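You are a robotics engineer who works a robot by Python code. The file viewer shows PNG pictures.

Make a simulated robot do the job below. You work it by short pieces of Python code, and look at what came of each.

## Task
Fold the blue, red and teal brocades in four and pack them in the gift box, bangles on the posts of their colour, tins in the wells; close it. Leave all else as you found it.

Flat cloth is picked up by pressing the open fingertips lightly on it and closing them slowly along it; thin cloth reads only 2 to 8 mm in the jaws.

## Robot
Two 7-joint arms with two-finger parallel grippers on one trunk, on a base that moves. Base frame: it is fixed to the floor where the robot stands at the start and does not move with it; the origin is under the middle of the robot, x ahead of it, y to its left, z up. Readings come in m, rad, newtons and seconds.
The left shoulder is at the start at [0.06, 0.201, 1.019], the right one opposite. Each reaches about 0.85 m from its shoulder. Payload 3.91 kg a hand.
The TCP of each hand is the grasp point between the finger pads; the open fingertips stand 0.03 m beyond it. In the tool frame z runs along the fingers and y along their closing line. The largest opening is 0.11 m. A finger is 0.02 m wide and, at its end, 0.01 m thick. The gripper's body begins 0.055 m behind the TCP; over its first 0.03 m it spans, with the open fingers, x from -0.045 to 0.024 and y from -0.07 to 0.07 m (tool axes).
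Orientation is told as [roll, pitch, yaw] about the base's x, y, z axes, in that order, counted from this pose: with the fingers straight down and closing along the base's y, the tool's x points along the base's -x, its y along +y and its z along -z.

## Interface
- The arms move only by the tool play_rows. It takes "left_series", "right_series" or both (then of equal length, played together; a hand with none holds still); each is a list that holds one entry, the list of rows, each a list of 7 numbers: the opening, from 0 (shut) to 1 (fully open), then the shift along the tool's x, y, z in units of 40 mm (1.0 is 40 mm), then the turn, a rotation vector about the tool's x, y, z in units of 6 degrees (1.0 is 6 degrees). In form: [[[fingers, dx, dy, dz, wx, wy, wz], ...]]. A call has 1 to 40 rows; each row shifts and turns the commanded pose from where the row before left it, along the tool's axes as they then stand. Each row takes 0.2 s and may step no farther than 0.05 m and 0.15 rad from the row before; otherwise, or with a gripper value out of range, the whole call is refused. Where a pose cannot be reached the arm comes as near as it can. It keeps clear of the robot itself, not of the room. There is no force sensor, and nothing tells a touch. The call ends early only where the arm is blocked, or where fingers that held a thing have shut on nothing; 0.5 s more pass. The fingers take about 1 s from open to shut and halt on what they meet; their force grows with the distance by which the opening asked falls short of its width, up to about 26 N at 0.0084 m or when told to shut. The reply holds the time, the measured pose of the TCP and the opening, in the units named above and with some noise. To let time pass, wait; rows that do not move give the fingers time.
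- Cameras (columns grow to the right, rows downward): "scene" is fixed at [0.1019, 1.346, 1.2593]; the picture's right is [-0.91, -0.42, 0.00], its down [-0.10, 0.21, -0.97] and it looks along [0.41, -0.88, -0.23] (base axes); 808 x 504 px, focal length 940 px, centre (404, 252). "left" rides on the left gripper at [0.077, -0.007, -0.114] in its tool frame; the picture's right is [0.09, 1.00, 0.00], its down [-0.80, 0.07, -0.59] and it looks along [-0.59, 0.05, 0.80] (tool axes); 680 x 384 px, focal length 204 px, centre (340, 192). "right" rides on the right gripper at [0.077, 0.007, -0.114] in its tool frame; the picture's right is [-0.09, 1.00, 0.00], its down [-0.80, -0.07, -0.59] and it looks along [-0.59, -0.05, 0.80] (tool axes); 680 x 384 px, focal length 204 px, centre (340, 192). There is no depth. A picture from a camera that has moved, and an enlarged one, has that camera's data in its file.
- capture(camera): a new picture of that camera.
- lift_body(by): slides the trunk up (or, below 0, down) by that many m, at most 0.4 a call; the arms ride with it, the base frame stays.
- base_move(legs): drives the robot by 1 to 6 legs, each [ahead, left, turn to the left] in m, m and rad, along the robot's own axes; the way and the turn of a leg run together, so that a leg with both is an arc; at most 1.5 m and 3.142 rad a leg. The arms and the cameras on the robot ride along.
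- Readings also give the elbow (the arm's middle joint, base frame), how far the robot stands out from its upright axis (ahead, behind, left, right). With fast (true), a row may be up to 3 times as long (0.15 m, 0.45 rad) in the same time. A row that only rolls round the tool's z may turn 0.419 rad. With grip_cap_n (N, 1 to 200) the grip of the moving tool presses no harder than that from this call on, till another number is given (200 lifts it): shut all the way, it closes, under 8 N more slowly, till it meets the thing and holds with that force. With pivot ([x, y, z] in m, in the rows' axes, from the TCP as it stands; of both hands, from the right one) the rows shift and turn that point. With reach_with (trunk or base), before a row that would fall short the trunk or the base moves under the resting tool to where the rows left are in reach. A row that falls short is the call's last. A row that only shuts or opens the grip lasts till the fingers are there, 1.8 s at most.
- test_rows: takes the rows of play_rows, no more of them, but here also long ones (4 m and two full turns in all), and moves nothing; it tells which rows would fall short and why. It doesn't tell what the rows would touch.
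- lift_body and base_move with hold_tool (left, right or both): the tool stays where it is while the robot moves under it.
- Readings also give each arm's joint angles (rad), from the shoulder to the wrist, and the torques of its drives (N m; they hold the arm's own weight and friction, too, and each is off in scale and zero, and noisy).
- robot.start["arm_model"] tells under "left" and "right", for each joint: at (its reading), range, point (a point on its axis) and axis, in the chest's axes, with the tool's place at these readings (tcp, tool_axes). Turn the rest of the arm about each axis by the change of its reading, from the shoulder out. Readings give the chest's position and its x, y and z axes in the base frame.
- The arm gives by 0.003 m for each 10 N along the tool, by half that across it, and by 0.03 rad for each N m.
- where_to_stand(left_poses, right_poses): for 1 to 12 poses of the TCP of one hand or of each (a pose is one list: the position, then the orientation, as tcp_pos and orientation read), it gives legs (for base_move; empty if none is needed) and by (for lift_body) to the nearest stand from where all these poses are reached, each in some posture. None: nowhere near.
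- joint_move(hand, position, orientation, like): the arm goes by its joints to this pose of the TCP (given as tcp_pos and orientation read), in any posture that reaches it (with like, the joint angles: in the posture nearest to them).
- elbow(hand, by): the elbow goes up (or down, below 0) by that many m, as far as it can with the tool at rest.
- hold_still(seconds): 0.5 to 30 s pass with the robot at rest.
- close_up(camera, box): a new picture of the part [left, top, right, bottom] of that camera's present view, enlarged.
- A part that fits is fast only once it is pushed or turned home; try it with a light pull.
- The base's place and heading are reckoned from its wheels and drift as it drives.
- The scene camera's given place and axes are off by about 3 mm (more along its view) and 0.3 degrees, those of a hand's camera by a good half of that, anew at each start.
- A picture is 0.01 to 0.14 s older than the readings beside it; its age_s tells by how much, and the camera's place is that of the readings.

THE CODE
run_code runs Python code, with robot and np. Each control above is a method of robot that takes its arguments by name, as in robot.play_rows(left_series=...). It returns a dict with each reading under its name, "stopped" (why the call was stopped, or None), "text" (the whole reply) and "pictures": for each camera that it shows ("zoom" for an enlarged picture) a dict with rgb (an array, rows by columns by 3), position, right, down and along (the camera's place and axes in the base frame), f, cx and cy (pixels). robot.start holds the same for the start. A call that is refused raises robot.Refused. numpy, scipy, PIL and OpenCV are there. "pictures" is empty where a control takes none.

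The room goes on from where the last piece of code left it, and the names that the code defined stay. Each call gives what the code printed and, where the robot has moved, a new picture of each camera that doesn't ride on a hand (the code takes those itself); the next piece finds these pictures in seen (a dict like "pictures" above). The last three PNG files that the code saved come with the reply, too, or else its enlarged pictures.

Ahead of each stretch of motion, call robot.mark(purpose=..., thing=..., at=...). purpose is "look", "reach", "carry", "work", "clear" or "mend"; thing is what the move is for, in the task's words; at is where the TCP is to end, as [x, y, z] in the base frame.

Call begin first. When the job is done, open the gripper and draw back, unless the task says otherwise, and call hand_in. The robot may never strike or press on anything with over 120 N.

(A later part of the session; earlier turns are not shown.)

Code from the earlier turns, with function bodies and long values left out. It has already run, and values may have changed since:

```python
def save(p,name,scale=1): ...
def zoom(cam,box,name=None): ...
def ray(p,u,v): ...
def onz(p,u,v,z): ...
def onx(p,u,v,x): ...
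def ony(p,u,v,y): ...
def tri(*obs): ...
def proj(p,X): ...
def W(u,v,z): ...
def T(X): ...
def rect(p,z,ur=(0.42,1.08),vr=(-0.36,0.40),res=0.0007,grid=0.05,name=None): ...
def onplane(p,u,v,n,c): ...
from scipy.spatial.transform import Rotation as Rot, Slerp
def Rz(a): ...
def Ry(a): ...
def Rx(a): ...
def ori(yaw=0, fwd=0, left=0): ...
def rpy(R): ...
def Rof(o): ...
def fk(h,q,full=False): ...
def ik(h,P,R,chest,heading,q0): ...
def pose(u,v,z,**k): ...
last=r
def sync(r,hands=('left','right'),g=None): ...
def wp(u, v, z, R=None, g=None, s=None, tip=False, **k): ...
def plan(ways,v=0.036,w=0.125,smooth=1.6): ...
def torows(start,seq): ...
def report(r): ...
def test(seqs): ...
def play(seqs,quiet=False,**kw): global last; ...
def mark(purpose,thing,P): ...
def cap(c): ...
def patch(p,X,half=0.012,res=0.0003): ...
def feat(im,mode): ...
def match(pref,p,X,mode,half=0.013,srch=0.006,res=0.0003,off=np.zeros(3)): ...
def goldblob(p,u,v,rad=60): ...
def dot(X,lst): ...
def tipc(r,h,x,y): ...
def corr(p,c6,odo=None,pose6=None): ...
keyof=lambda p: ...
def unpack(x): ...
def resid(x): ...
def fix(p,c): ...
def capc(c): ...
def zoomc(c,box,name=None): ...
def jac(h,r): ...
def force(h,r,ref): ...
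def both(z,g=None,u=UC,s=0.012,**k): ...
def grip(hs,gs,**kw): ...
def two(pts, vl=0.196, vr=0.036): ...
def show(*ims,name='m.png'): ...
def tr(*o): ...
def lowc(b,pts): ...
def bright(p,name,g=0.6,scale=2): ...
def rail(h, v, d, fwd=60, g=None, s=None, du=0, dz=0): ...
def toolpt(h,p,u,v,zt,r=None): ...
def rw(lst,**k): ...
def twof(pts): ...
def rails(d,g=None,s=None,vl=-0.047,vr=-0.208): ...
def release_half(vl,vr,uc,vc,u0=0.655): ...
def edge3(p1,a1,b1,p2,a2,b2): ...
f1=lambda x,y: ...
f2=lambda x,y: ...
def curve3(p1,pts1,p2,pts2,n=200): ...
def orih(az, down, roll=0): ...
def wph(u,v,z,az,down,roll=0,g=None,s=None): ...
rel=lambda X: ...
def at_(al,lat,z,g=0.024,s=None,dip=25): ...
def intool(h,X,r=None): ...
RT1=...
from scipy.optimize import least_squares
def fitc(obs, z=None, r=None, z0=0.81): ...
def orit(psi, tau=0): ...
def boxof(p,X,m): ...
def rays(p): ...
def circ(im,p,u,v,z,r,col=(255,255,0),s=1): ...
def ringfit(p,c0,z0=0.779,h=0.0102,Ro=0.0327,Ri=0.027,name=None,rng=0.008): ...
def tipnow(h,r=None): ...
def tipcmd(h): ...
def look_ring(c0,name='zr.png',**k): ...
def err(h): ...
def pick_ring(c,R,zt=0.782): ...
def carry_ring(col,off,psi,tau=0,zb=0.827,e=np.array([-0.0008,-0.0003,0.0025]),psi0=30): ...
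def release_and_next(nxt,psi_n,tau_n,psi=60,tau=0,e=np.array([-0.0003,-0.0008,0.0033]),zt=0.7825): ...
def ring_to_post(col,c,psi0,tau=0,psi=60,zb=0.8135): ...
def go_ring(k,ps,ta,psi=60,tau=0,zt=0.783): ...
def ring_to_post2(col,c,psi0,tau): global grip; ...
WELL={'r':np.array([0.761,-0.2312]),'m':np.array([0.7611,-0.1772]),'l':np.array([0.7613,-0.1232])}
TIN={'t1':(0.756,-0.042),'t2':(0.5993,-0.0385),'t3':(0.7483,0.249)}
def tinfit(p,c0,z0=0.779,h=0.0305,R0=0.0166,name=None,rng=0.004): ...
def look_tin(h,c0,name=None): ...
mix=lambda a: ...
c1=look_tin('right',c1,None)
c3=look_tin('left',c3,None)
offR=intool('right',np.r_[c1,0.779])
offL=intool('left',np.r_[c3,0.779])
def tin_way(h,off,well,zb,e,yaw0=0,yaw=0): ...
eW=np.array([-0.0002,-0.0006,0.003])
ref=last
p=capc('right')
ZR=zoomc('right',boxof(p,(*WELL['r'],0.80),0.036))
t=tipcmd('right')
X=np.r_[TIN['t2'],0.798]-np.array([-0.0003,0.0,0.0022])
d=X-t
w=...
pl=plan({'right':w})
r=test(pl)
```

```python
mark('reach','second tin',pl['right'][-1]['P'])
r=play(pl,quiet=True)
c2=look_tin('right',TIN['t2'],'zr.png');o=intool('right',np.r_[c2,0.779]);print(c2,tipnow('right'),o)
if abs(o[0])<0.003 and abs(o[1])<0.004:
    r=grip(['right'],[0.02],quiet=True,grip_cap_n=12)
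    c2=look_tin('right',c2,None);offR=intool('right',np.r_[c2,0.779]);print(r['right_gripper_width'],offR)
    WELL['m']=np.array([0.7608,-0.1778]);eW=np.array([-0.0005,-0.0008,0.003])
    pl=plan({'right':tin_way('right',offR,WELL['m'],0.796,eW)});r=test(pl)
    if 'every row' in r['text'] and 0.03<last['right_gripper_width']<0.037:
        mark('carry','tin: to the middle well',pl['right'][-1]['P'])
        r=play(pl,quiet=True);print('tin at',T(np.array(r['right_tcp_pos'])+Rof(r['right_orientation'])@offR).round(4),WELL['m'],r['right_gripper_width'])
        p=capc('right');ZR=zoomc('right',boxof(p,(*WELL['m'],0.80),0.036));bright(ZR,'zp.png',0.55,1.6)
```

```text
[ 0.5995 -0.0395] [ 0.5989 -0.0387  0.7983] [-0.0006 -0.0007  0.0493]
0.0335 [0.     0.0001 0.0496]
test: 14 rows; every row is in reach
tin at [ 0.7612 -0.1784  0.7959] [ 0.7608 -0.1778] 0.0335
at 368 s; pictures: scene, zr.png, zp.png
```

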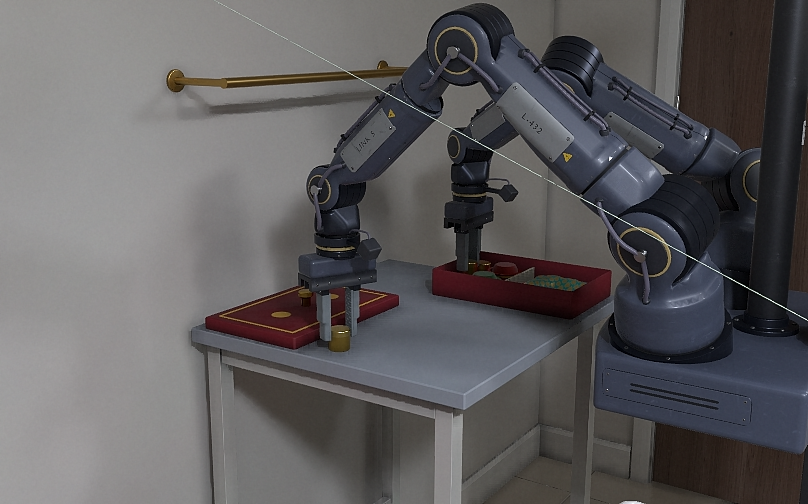

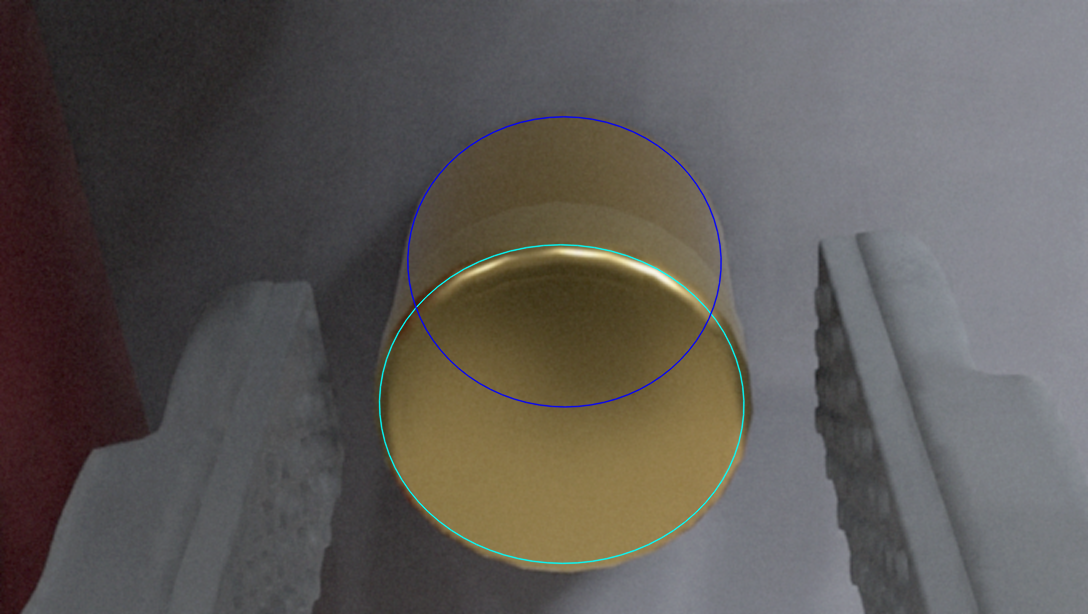

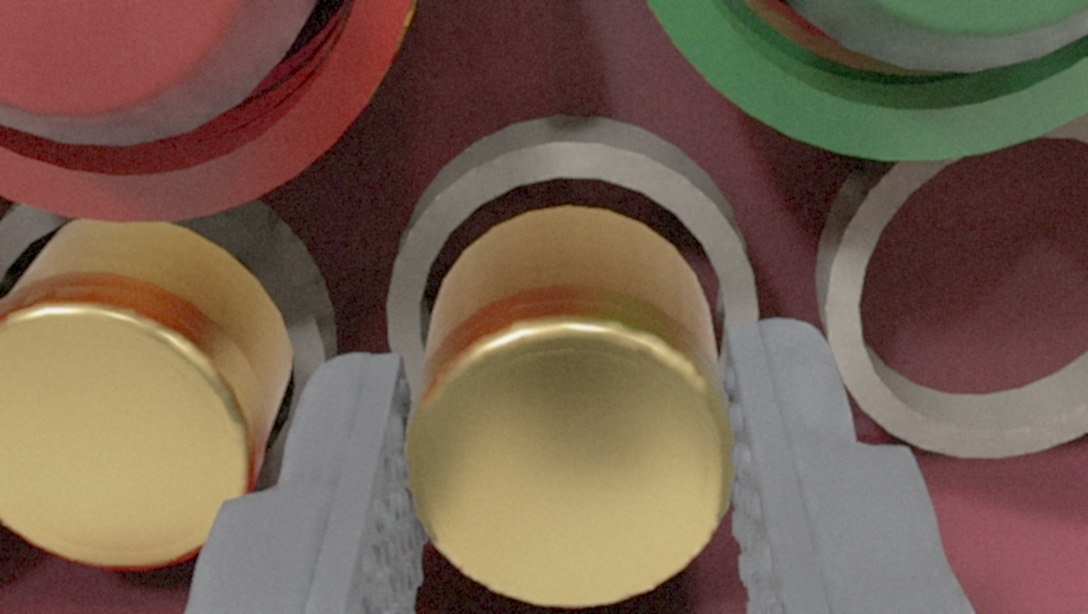

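```python
print('left well',fitc([(ZR,[(827,310),(845,245),(890,175),(860,405),(920,445),(990,458),(1060,445)],1.6)],z=0.792,r=0.0229))
ref=last;t=tipcmd('right')
pl=plan({'right':[wp(t[0]-0.0002,t[1]+0.0005,t[2]-0.0141,tip=True,yaw=0,s=0.005)]})
r=play(pl,quiet=True);print('tin at',T(np.array(r['right_tcp_pos'])+Rof(r['right_orientation'])@offR).round(4),r['right_gripper_width'],force('right',r,ref))
r=grip(['right'],[0.039],quiet=True);print(r['right_gripper_width'])
p=capc('right');ZR=zoomc('right',boxof(p,(*WELL['m'],0.80),0.036));bright(ZR,'zp.png',0.55,1.6)
c3=look_tin('left',c3,'zl.png');print(intool('left',np.r_[c3,0.779]))
p=capc('left');ZL=zoomc('left',boxof(p,(*c3,0.797),0.03))
```

```text
left well (array([ 0.7613, -0.1237,  0.792 ,  0.0229]), 0.17)
tin at [ 0.7605 -0.1782  0.7829] 0.0335 [-0.1  0.9  0.9]
0.0395
[0.0025 0.0023 0.0488]
at 370 s; pictures: scene, zp.png, zl.png
```

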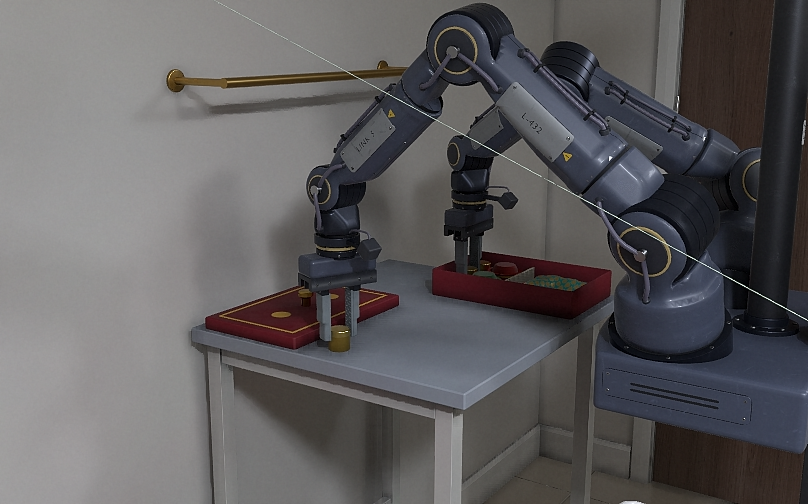

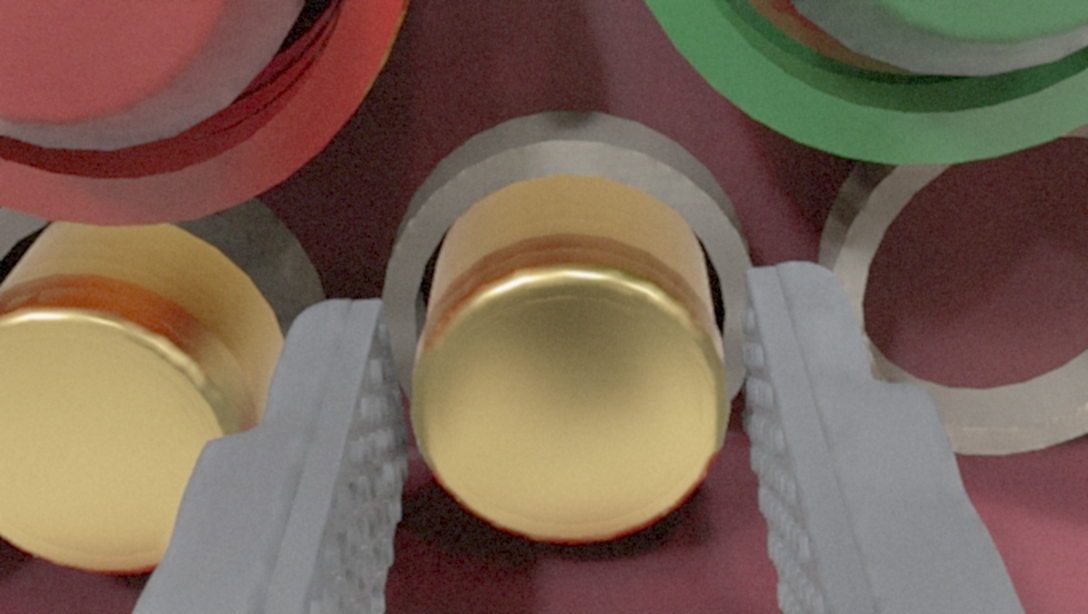

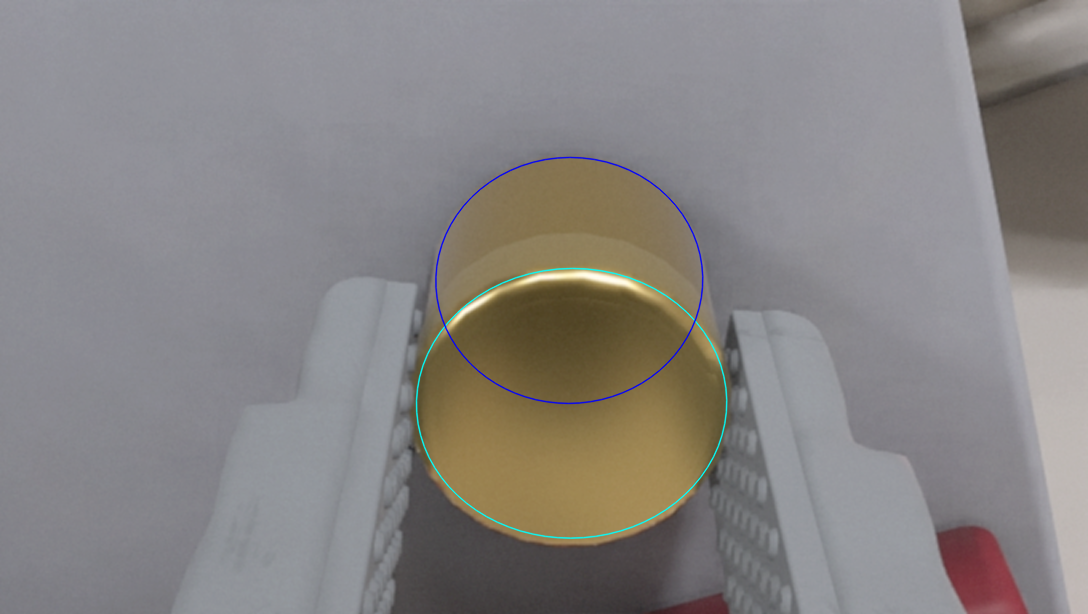

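```python
WELL['l']=np.array([0.7612,-0.1236]);offL=np.array([0.0015,0.0,0.0488]);eL=np.array([-0.0005,-0.0003,0.0003])
wl_=tin_way('left',offL,WELL['l']+[0,-0.0005],0.8135,eL,yaw0=-25,yaw=0)
wl_.pop(4);wl_[-1]['s']=0.016
t=tipcmd('right')
wr_=[wp(t[0],t[1],0.826,tip=True,yaw=0,s=0.014),wp(t[0]-0.004,t[1]-0.01,0.86,tip=True,yaw=5,s=0.025),wp(0.735,-0.24,0.895,tip=True,yaw=25,g=0.05),wp(0.655,-0.34,0.905,tip=True,yaw=80,g=0.06),wp(0.645,-0.345,0.90,tip=True,yaw=90,g=0.06)]
pl=plan({'left':wl_,'right':wr_},w=0.135);r=test(pl)
print(min(np.linalg.norm(a['P']-b['P']) for a,b in zip(pl['left'],pl['right'])))
if 'every row' in r['text']:
    mark('carry','tin: to the left-hand well',pl['left'][-1]['P'])
    r=play(pl,quiet=True);print('tin at',T(np.array(r['left_tcp_pos'])+Rof(r['left_orientation'])@offL).round(4),WELL['l'],r['left_gripper_width'],err('left'))
    p=capc('left');ZL=zoomc('left',boxof(p,(*WELL['l'],0.80),0.04));bright(ZL,'zl.png',0.55,1.6);LW1=p
    ZS=zoomc('scene',[415,230,495,290],None); bright(ZS,'z.png',0.65,1.3)
    RP1=capc('right');bright(RP1,'r.png',0.65,2)
```

```text
test: 18 rows; every row is in reach
0.2598551134767218
tin at [ 0.7611 -0.1249  0.8153] [ 0.7612 -0.1236] 0.0335 [-0.0006 -0.0011  0.0021]
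at 375 s; pictures: scene, zl.png, z.png, r.png
```

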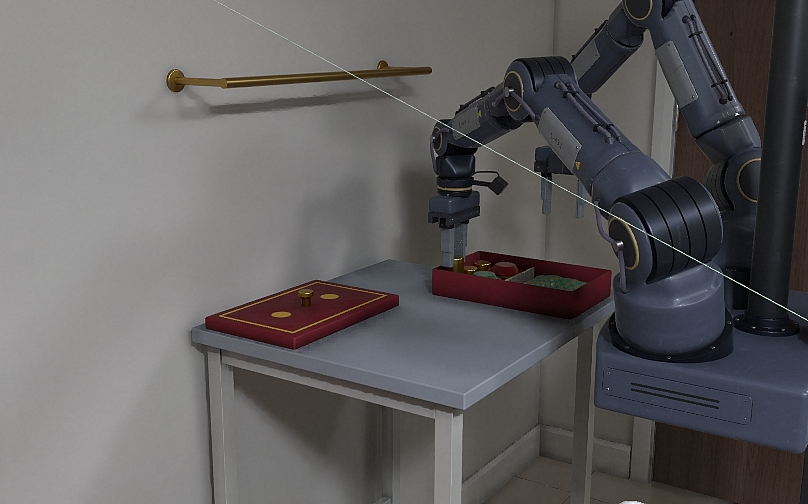

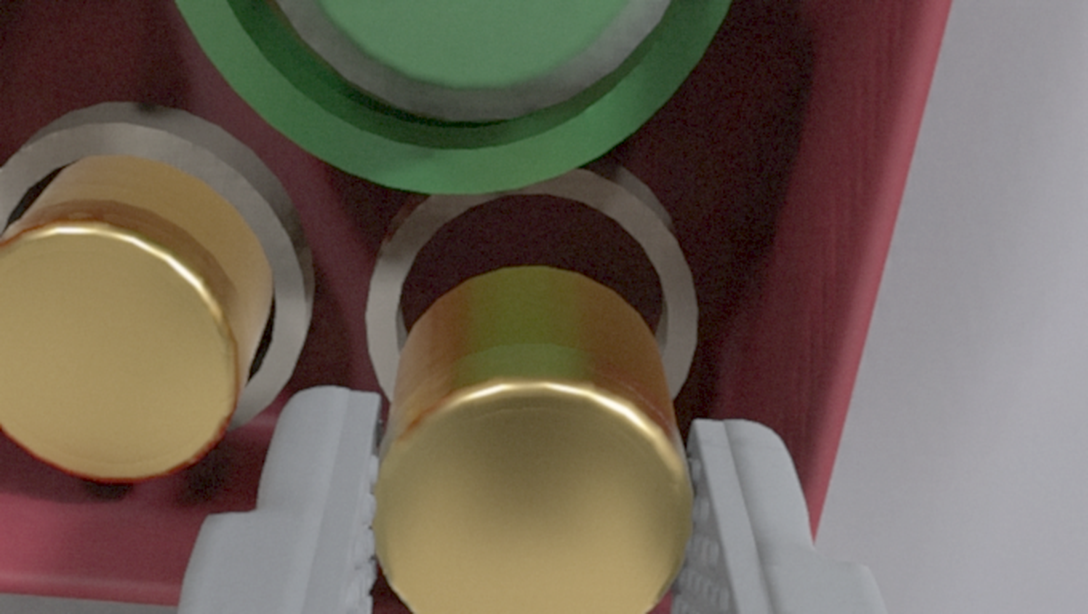

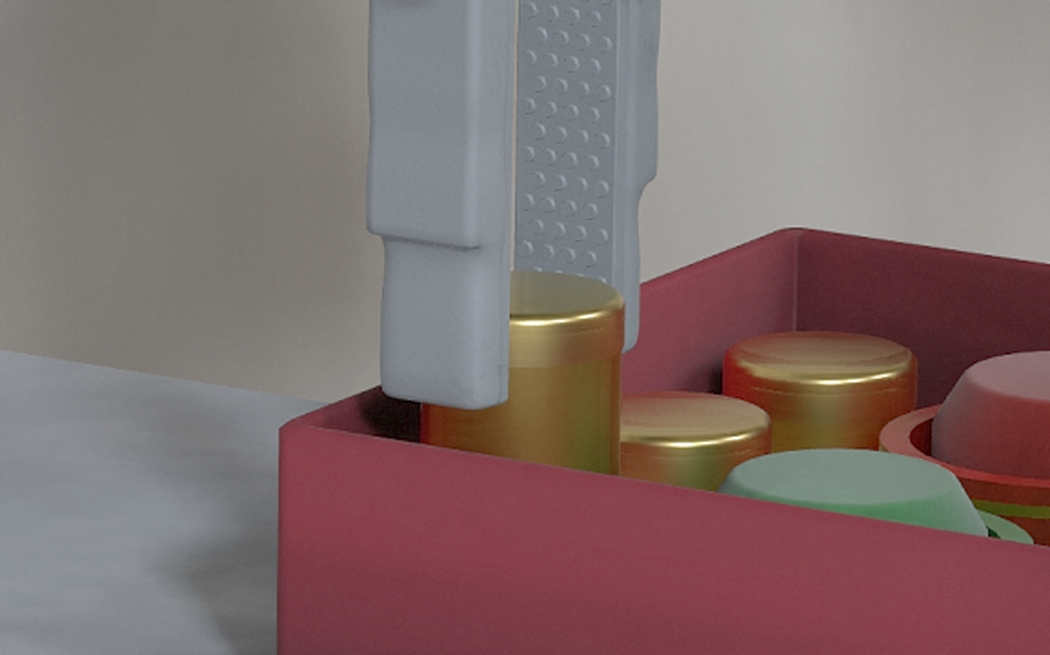

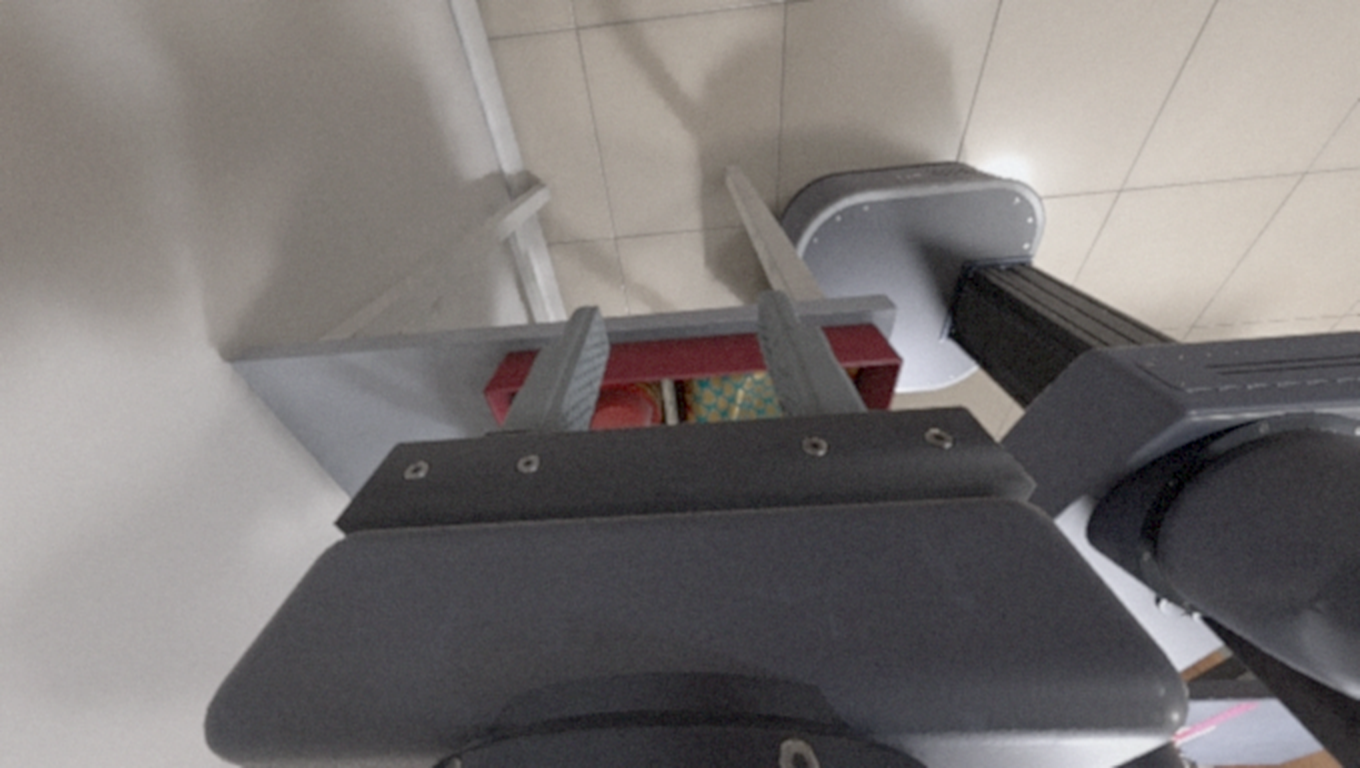

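```python
wo,_=fitc([(ZL,[(366,310),(378,255),(410,212),(580,168),(640,200),(682,255),(697,315),(690,370),(372,365)],1.6)],z=0.792);print('well out',wo,_)
wi,_=fitc([(ZL,[(399,305),(412,255),(455,212),(530,193),(590,205),(640,245),(663,300)],1.6)],z=0.792);print('well in',wi,_)
tf,_=fitc([(ZL,[(405,345),(425,312),(470,278),(535,265),(595,280),(640,315),(660,350)],1.6)],z=0.8153);print('foot',tf,_)
tt,_=fitc([(ZL,[(373,520),(385,590),(693,520),(675,585),(380,470),(688,470)],1.6)],z=0.8153+0.030,r=0.0172);print('top',tt,_)
print('wall inner/outer',[T(onz(ZL,*f2(*a),0.8275)).round(4) for a in ((950,0),(815,535))])
```

```text
well out [ 0.7613 -0.1221  0.792   0.023 ] 0.12
well in [ 0.7606 -0.1223  0.792   0.0184] 0.17
foot [ 0.7602 -0.1225  0.8153  0.0169] 0.04
top [ 0.7615 -0.1225  0.8453  0.0172] 0.41
wall inner/outer [array([ 0.7092, -0.0863,  0.8275]), array([ 0.7698, -0.0866,  0.8275])]
at 375 s; pictures: none, as the robot has not moved
```

```python
ref=last;t=tipcmd('left')
pl=plan({'left':[wp(t[0]+0.0007,t[1],t[2]-0.018,tip=True,yaw=0,s=0.009),wp(t[0]+0.0007,t[1],t[2]-0.0325,tip=True,yaw=0,s=0.005)]})
r=play(pl,quiet=True);print('tin at',T(np.array(r['left_tcp_pos'])+Rof(r['left_orientation'])@offL).round(4),r['left_gripper_width'],force('left',r,ref))
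p=capc('left');ZL=zoomc('left',boxof(p,(*WELL['l'],0.80),0.04));bright(ZL,'zl.png',0.55,1.6)
ZS=zoomc('scene',[415,230,495,290],None); bright(ZS,'z.png',0.65,1.3)
```

```text
tin at [ 0.7624 -0.1244  0.783 ] 0.0335 [ 0.1  0.2 -0.2]
at 377 s; pictures: scene, zl.png, z.png
```

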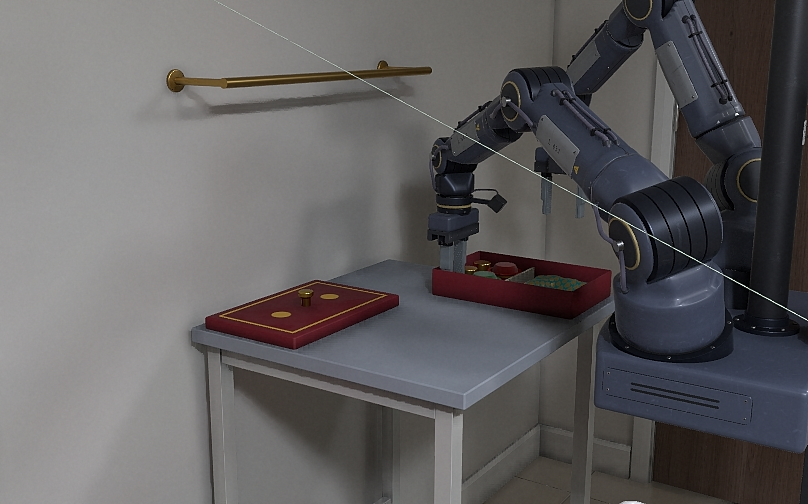

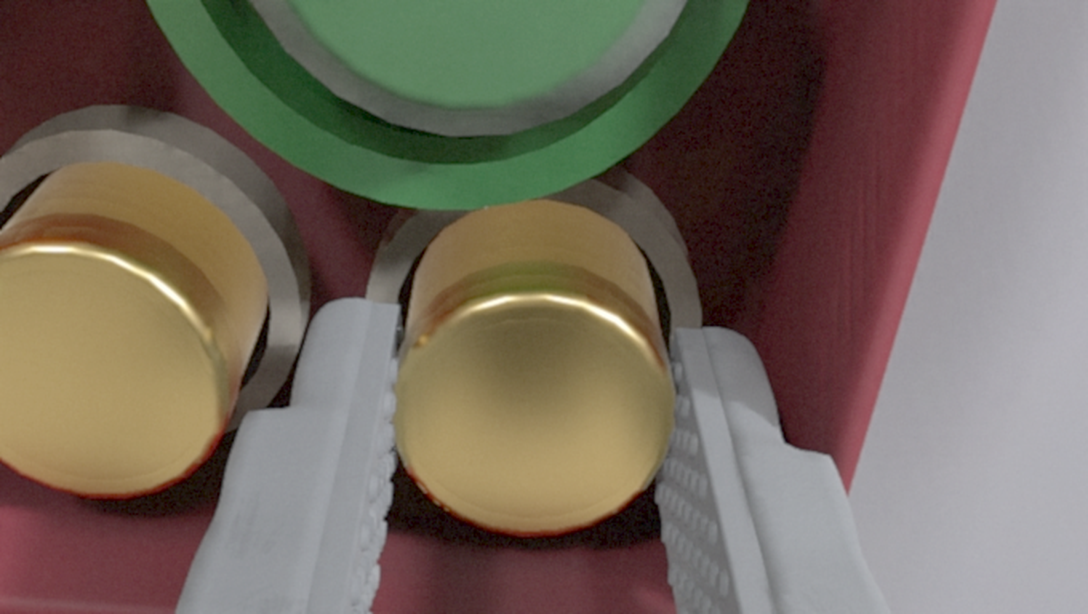

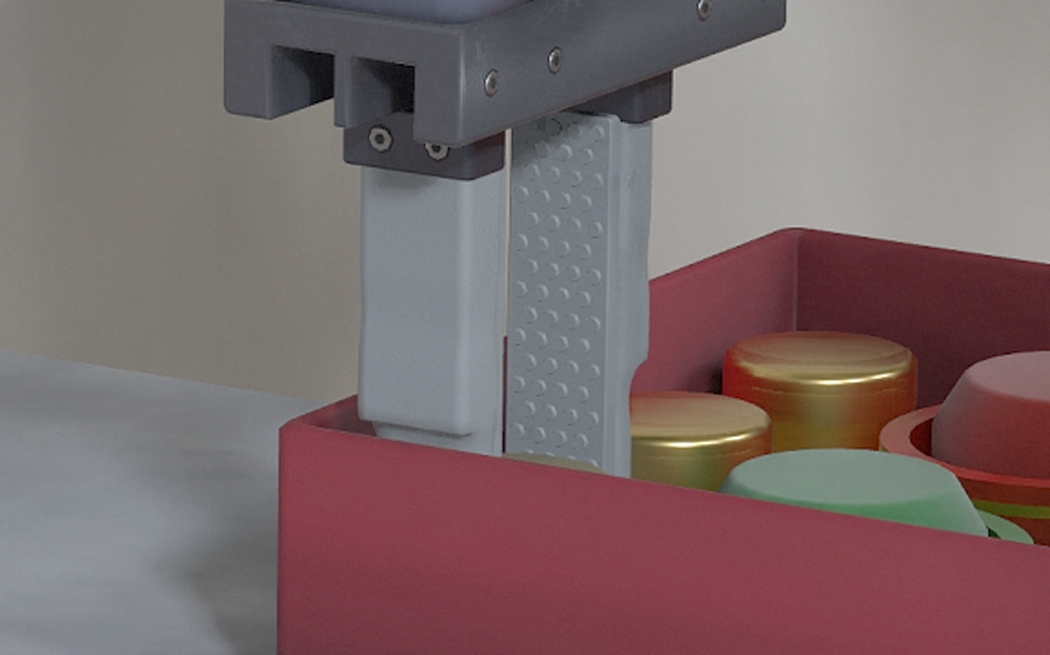

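```python
mark('clear','tin: let go in its well',W(0.75,-0.105,0.92))
r=grip(['left'],[0.0378],quiet=True);print(r['left_gripper_width'])
t=tipcmd('left')
pl=plan({'left':[wp(t[0],t[1]-0.0005,0.826,tip=True,yaw=0,s=0.013),wp(t[0],t[1]+0.002,0.85,tip=True,yaw=0,s=0.022),wp(0.765,-0.095,0.895,tip=True,yaw=8,g=0.045)]})
r=play(pl,quiet=True)
LB2=capc('left');ZL=zoomc('left',[130,0,420,215]);bright(ZL,'zl.png',0.6,1.6);LB2z=ZL
ZS=zoomc('scene',[425,235,625,330],None); bright(ZS,'z.png',0.65,1.6)
ZLid=zoomc('scene',[195,265,410,360],None); bright(ZLid,'z2.png',0.65,1.6)
```

```text
0.0374
at 379 s; pictures: scene, zl.png, z.png, z2.png
```

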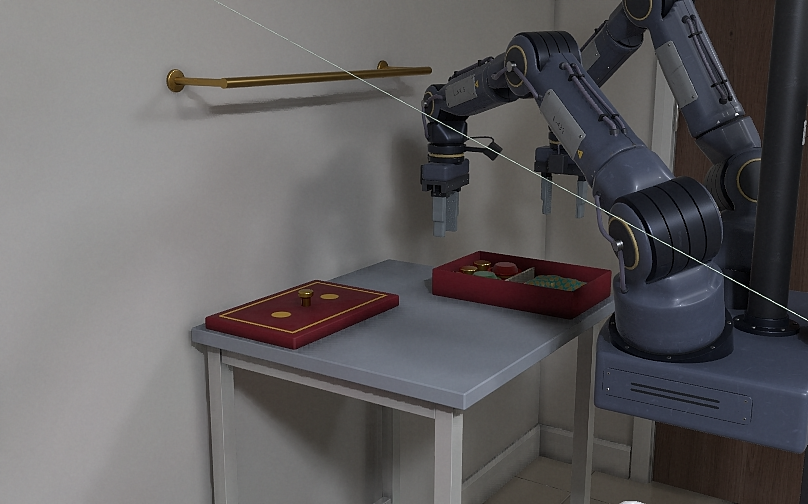

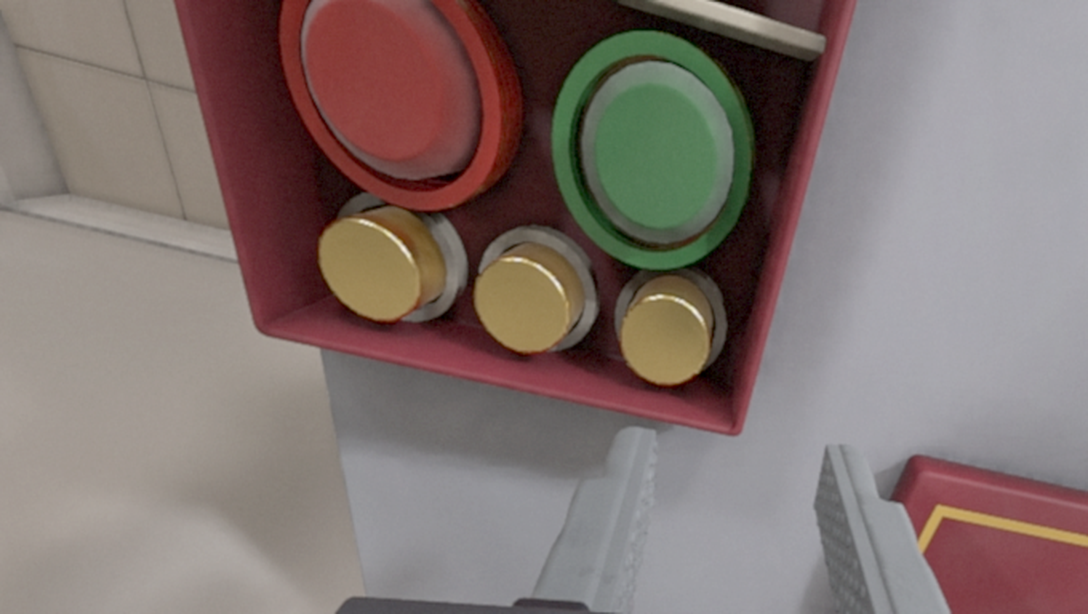

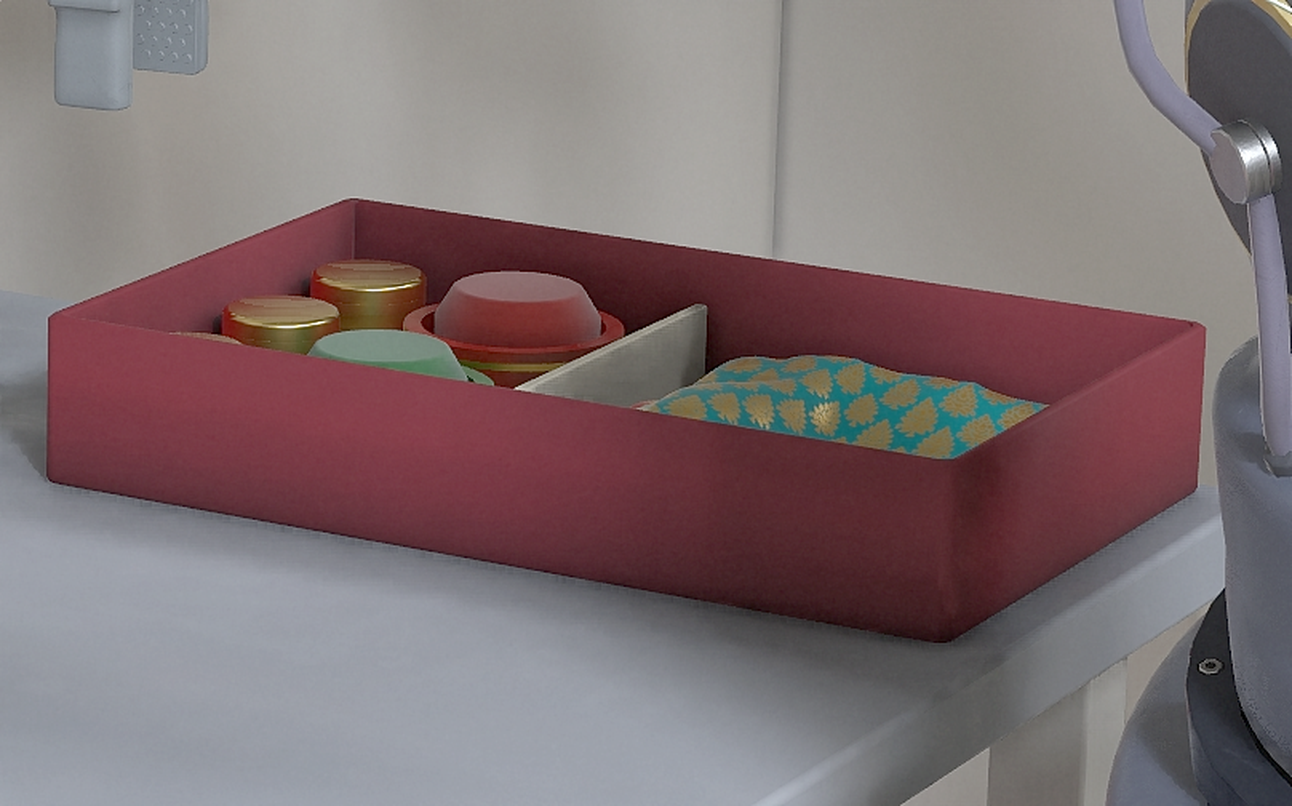

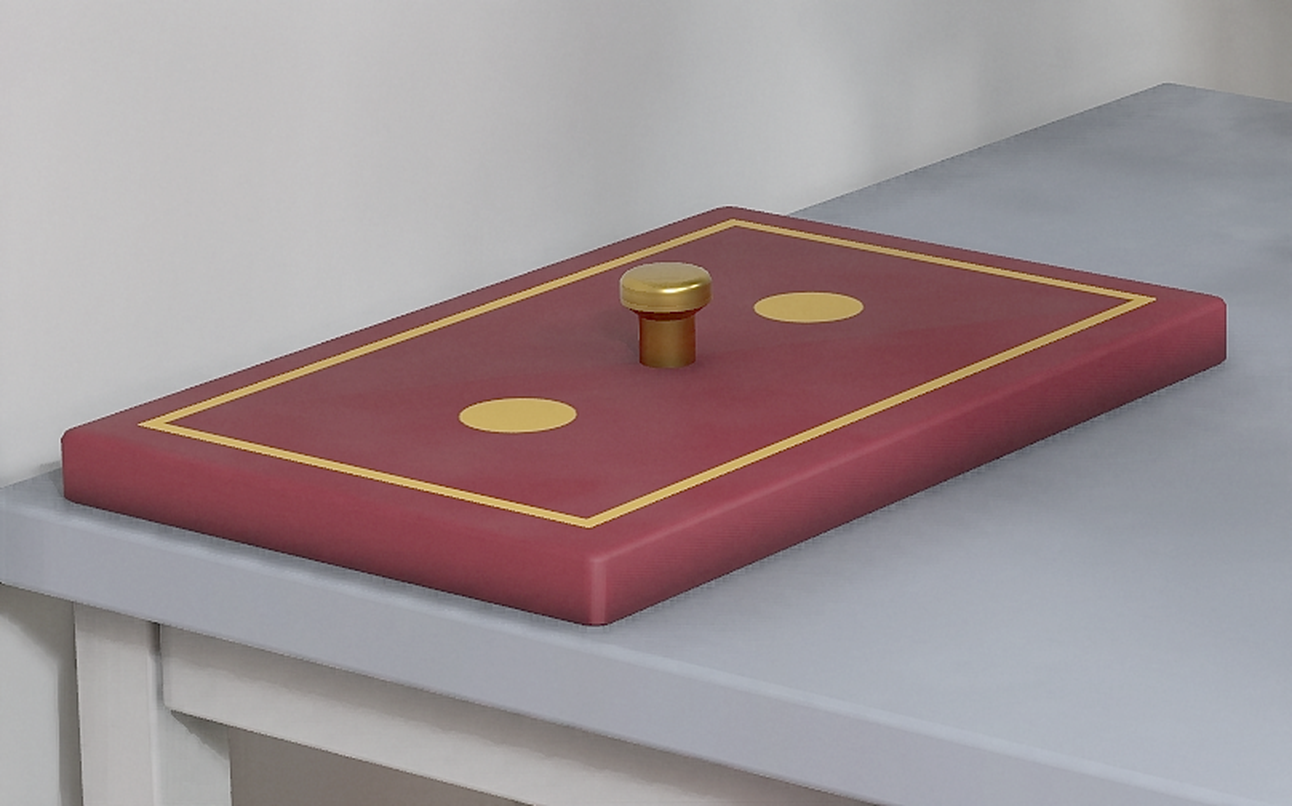

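```python
def fitrect(obs,z,L=None,Wd=None,x0=None):
    # obs: (picture, scale, edge, points); edge in '+a','-a' (ends), '+b','-b' (sides); a is the long axis at angle th
    def res(q):
        a=np.array([np.cos(q[2]),np.sin(q[2])]);b=np.array([-a[1],a[0]]);o=[]
        for p,s,e,pts in obs:
            for x,y in pts:
                X=T(onz(p,x/s,y/s,z))[:2]-q[:2];sg=1 if e[0]=='+' else -1
                o.append((sg*X@a-(L or q[3])/2) if e[1]=='a' else (sg*X@b-(Wd or q[4])/2))
        return np.r_[np.array(o)*1000,(q[3]-0.28)*0.1,(q[4]-0.18)*0.1]
    s=least_squares(res,x0,x_scale=0.001);q=s.x
    return dict(c=q[:2].round(4),deg=round(np.degrees(q[2]),2),L=round(L or q[3],4),W=round(Wd or q[4],4),rms=round(float(np.sqrt(np.mean(s.fun**2))),2))
G=[(137,424),(734,219),(1158,299),(591,528)]
for z in (0.798,0.7995,0.801):
    C=np.array([T(onz(ZLid,x/1.6,y/1.6,z))[:2] for x,y in G]);print(z,C.mean(0).round(4),[np.linalg.norm(C[i]-C[(i+1)%4]).round(4) for i in range(4)],[np.degrees(np.arctan2(*(C[(i+1)%4]-C[i])[::-1])).round(2) for i in range(4)])
print('stem base',T(onz(ZLid,667/1.6,361/1.6,0.7995)))
print('lid bottom',fitrect([(ZLid,1.6,'+a',[(66,499),(300,556),(580,623)]),(ZLid,1.6,'-b',[(612,623),(900,497),(1222,362)])],0.779,L=0.289,Wd=0.19,x0=[0.895,0.149,-np.pi/2+np.pi,0.289,0.19]))
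print('box scene',fitrect([(ZS,1.6,'+a',[(52,315),(200,255),(345,199)]),(ZS,1.6,'-b',[(360,198),(780,259),(1195,321)]),(ZS,1.6,'+b',[(75,321),(520,393),(935,461)]),(ZS,1.6,'-a',[(965,459),(1200,330)])],0.8275,x0=[0.648,-0.177,0,0.28,0.18]))
print('box base scene',fitrect([(ZS,1.6,'+b',[(52,483),(500,563),(935,642)]),(ZS,1.6,'-a',[(955,639),(1075,564),(1195,491)])],0.779,L=0.2795,Wd=0.18,x0=[0.648,-0.177,0,0.28,0.18]))
print('box left cam',fitrect([(LB2z,1.6,'+a',[(270,336),(500,385),(730,436)]),(LB2z,1.6,'-b',[(175,0),(215,170),(253,322)]),(LB2z,1.6,'+b',[(857,0),(800,220),(745,425)])],0.8275,L=0.2795,x0=[0.648,-0.177,0,0.28,0.18]))
a=rect(bright(RT1,None,0.6),0.8275,ur=(0.49,0.80),vr=(-0.29,-0.06),res=0.0004,grid=0.01);b=rect(bright(LB2,None,0.6),0.8275,ur=(0.49,0.80),vr=(-0.29,-0.06),res=0.0004,grid=0.01);show(a,b)
```

```text
0.798 [0.8984 0.1456] [np.float64(0.2601), np.float64(0.1612), np.float64(0.2597), np.float64(0.1623)] [np.float64(-90.34), np.float64(179.57), np.float64(89.92), np.float64(-0.25)]
0.7995 [0.8952 0.1495] [np.float64(0.2593), np.float64(0.1606), np.float64(0.2588), np.float64(0.1618)] [np.float64(-90.34), np.float64(179.57), np.float64(89.92), np.float64(-0.25)]
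0.801 [0.892  0.1534] [np.float64(0.2585), np.float64(0.1601), np.float64(0.258), np.float64(0.1613)] [np.float64(-90.34), np.float64(179.57), np.float64(89.92), np.float64(-0.25)]
stem base [0.8943 0.1511 0.7995]
lid bottom {'c': array([0.7062, 0.1486]), 'deg': np.float64(89.9), 'L': 0.289, 'W': 0.19, 'rms': 0.46}
box scene {'c': array([ 0.6496, -0.1794]), 'deg': np.float64(-0.13), 'L': np.float64(0.2805), 'W': np.float64(0.1794), 'rms': 0.45}
box base scene {'c': array([ 0.649 , -0.1775]), 'deg': np.float64(-0.02), 'L': 0.2795, 'W': 0.18, 'rms': 0.2}
box left cam {'c': array([ 0.6471, -0.1745]), 'deg': np.float64(-0.36), 'L': 0.2795, 'W': np.float64(0.179), 'rms': 0.2}
at 379 s; pictures: m.png
```

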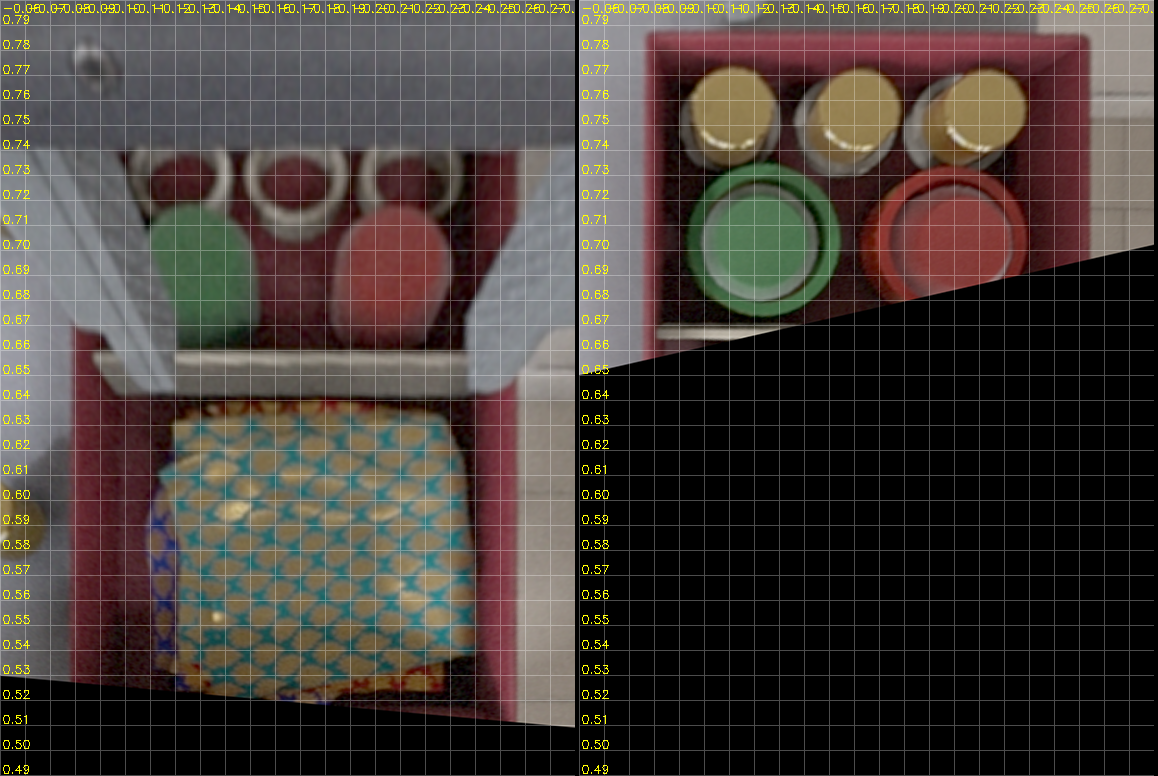

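```python
K=np.array([0.895,0.1497]);e=np.array([-0.0004,-0.0005,0.001])
pl=plan({'left':[wp(0.82,0.02,0.89,tip=True,yaw=26),wp(0.888,0.138,0.862,tip=True,yaw=43),wp(*(np.r_[K,0.835]-e),tip=True,yaw=45,s=0.024),wp(*(np.r_[K,0.805]-e),tip=True,yaw=45,s=0.013)]})
r=test(pl)
if 'every row' in r['text']:
    mark('reach','lid of the gift box',pl['left'][-1]['P'])
    r=play(pl)
    LK=capc('left');bright(LK,'l.png',0.7,2)
    ZL=zoomc('left',boxof(LK,(*K,0.815),0.025));bright(ZL,'zl.png',0.6,1.6)
    Z=zoomc('scene',[275,265,345,320],None); bright(Z,'z.png',0.65,1.3)
```

```text
test: 13 rows; every row is in reach
t 382.4 stopped None
  left tcp [0.8952 0.1505 0.8359] tip [0.8952 0.1504 0.8059] err mm [-0.2  0.3  1.9] rot [-0.004 -0.    -0.002] w 0.0445
     q [-0.188, 1.344, -0.398, 0.503, 0.042, 1.344, 0.864] tq [-7.68, -18.74, 0.15, -5.24, 0.0, 0.02, -0.05]
  right tcp [ 0.6434 -0.3453  0.9341] tip [ 0.6434 -0.3453  0.9041] err mm [-1.6 -0.3  4.1] rot [ 0.     0.    -0.006] w 0.0595
     q [-0.543, 0.597, -1.131, 1.728, 0.271, 0.974, -2.168] tq [-3.68, -8.37, -0.19, -5.26, -0.07, -0.08, -0.21]
  chest [0.2068, -0.0238, 1.0189]
Traceback (most recent call last):
  File "code155", line 8, in <module>
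    LK=capc('left');bright(LK,'l.png',0.7,2)
  File "code15", line 2, in capc
    def capc(c): return fix(cap(c),c)
                        ~~~^^^^^^^^^^
  File "code15", line 1, in fix
    def fix(p,c): return corr(p,C[c])
                                ~^^^
IndexError: only integers, slices (`:`), ellipsis (`...`), numpy.newaxis (`None`) and integer or boolean arrays are valid indices
at 382 s; pictures: scene
```

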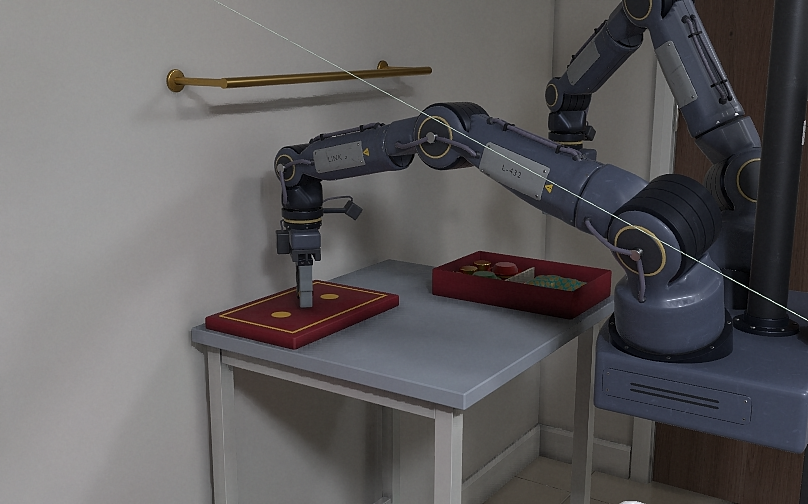

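```python
import linecache
s14=''.join(linecache.getlines('code14'));print(s14[2800:])
def c6of(pc,praw):
    A=np.array([praw['right'],praw['down'],praw['along']],float).T;U_,_,Vt=np.linalg.svd(A);A=U_@Vt
    B_=np.array([pc['right'],pc['down'],pc['along']],float).T
    return np.r_[A.T@(pc['position']-np.array(praw['position'])),Rot.from_matrix(A.T@B_).as_rotvec()]
print('scene',c6of(ZS,cap('scene')));print('right',c6of(RP1,cap('right')))
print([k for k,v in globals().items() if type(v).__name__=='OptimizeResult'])
```

```text
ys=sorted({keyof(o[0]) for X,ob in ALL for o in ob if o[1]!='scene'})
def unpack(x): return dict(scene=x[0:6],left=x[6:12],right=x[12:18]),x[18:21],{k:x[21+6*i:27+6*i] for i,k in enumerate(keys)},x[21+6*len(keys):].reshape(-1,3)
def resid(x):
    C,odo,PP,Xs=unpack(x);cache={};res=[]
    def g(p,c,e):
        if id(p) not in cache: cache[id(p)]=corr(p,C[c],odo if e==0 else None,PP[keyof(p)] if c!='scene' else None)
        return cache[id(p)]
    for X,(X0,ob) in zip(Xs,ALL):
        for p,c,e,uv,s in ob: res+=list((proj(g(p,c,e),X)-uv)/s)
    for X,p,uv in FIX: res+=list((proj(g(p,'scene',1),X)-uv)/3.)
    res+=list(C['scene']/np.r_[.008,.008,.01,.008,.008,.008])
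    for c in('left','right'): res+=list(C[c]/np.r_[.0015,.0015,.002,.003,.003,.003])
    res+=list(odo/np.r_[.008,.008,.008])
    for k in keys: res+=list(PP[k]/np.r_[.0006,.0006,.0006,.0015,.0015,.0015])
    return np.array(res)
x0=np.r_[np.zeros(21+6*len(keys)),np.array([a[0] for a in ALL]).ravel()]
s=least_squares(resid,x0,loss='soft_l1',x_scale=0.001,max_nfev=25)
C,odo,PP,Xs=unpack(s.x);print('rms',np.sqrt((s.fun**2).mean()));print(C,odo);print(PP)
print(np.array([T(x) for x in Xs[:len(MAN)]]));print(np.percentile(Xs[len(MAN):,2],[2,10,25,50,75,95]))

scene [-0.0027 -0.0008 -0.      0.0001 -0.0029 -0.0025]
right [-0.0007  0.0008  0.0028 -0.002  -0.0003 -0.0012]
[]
at 382 s; pictures: none, as the robot has not moved
```

```python
rc=robot.capture(camera='left');pr=rc['pictures']['left'];rr=rc if 'left_tcp_pos' in rc else last
Rn=Rof(rr['left_orientation']);Pn=np.array(rr['left_tcp_pos']);R0_=Rof(ref['left_orientation']);P0_=np.array(ref['left_tcp_pos'])
raw=dict(position=P0_+R0_@Rn.T@(np.array(pr['position'])-Pn),**{k:R0_@Rn.T@np.array(pr[k]) for k in ('right','down','along')})
CAMC=dict(scene=c6of(ZS,cap('scene')),right=c6of(RP1,cap('right')),left=c6of(LW1,raw));print(CAMC)
def fix(p,c): return corr(p,CAMC[c])
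LK=capc('left');bright(LK,'l.png',0.7,2)
ZL=zoomc('left',boxof(LK,(*K,0.815),0.025));bright(ZL,'zl.png',0.6,1.6)
Z=zoomc('scene',[275,265,345,320],None); bright(Z,'z.png',0.65,1.3)
```

```text
{'scene': array([-0.0027, -0.0008, -0.    ,  0.0001, -0.0029, -0.0025]), 'right': array([-0.0007,  0.0008,  0.0028, -0.002 , -0.0003, -0.0012]), 'left': array([-0.0006, -0.0018, -0.0004, -0.0005, -0.0015,  0.0002])}
at 382 s; pictures: l.png, zl.png, z.png
```

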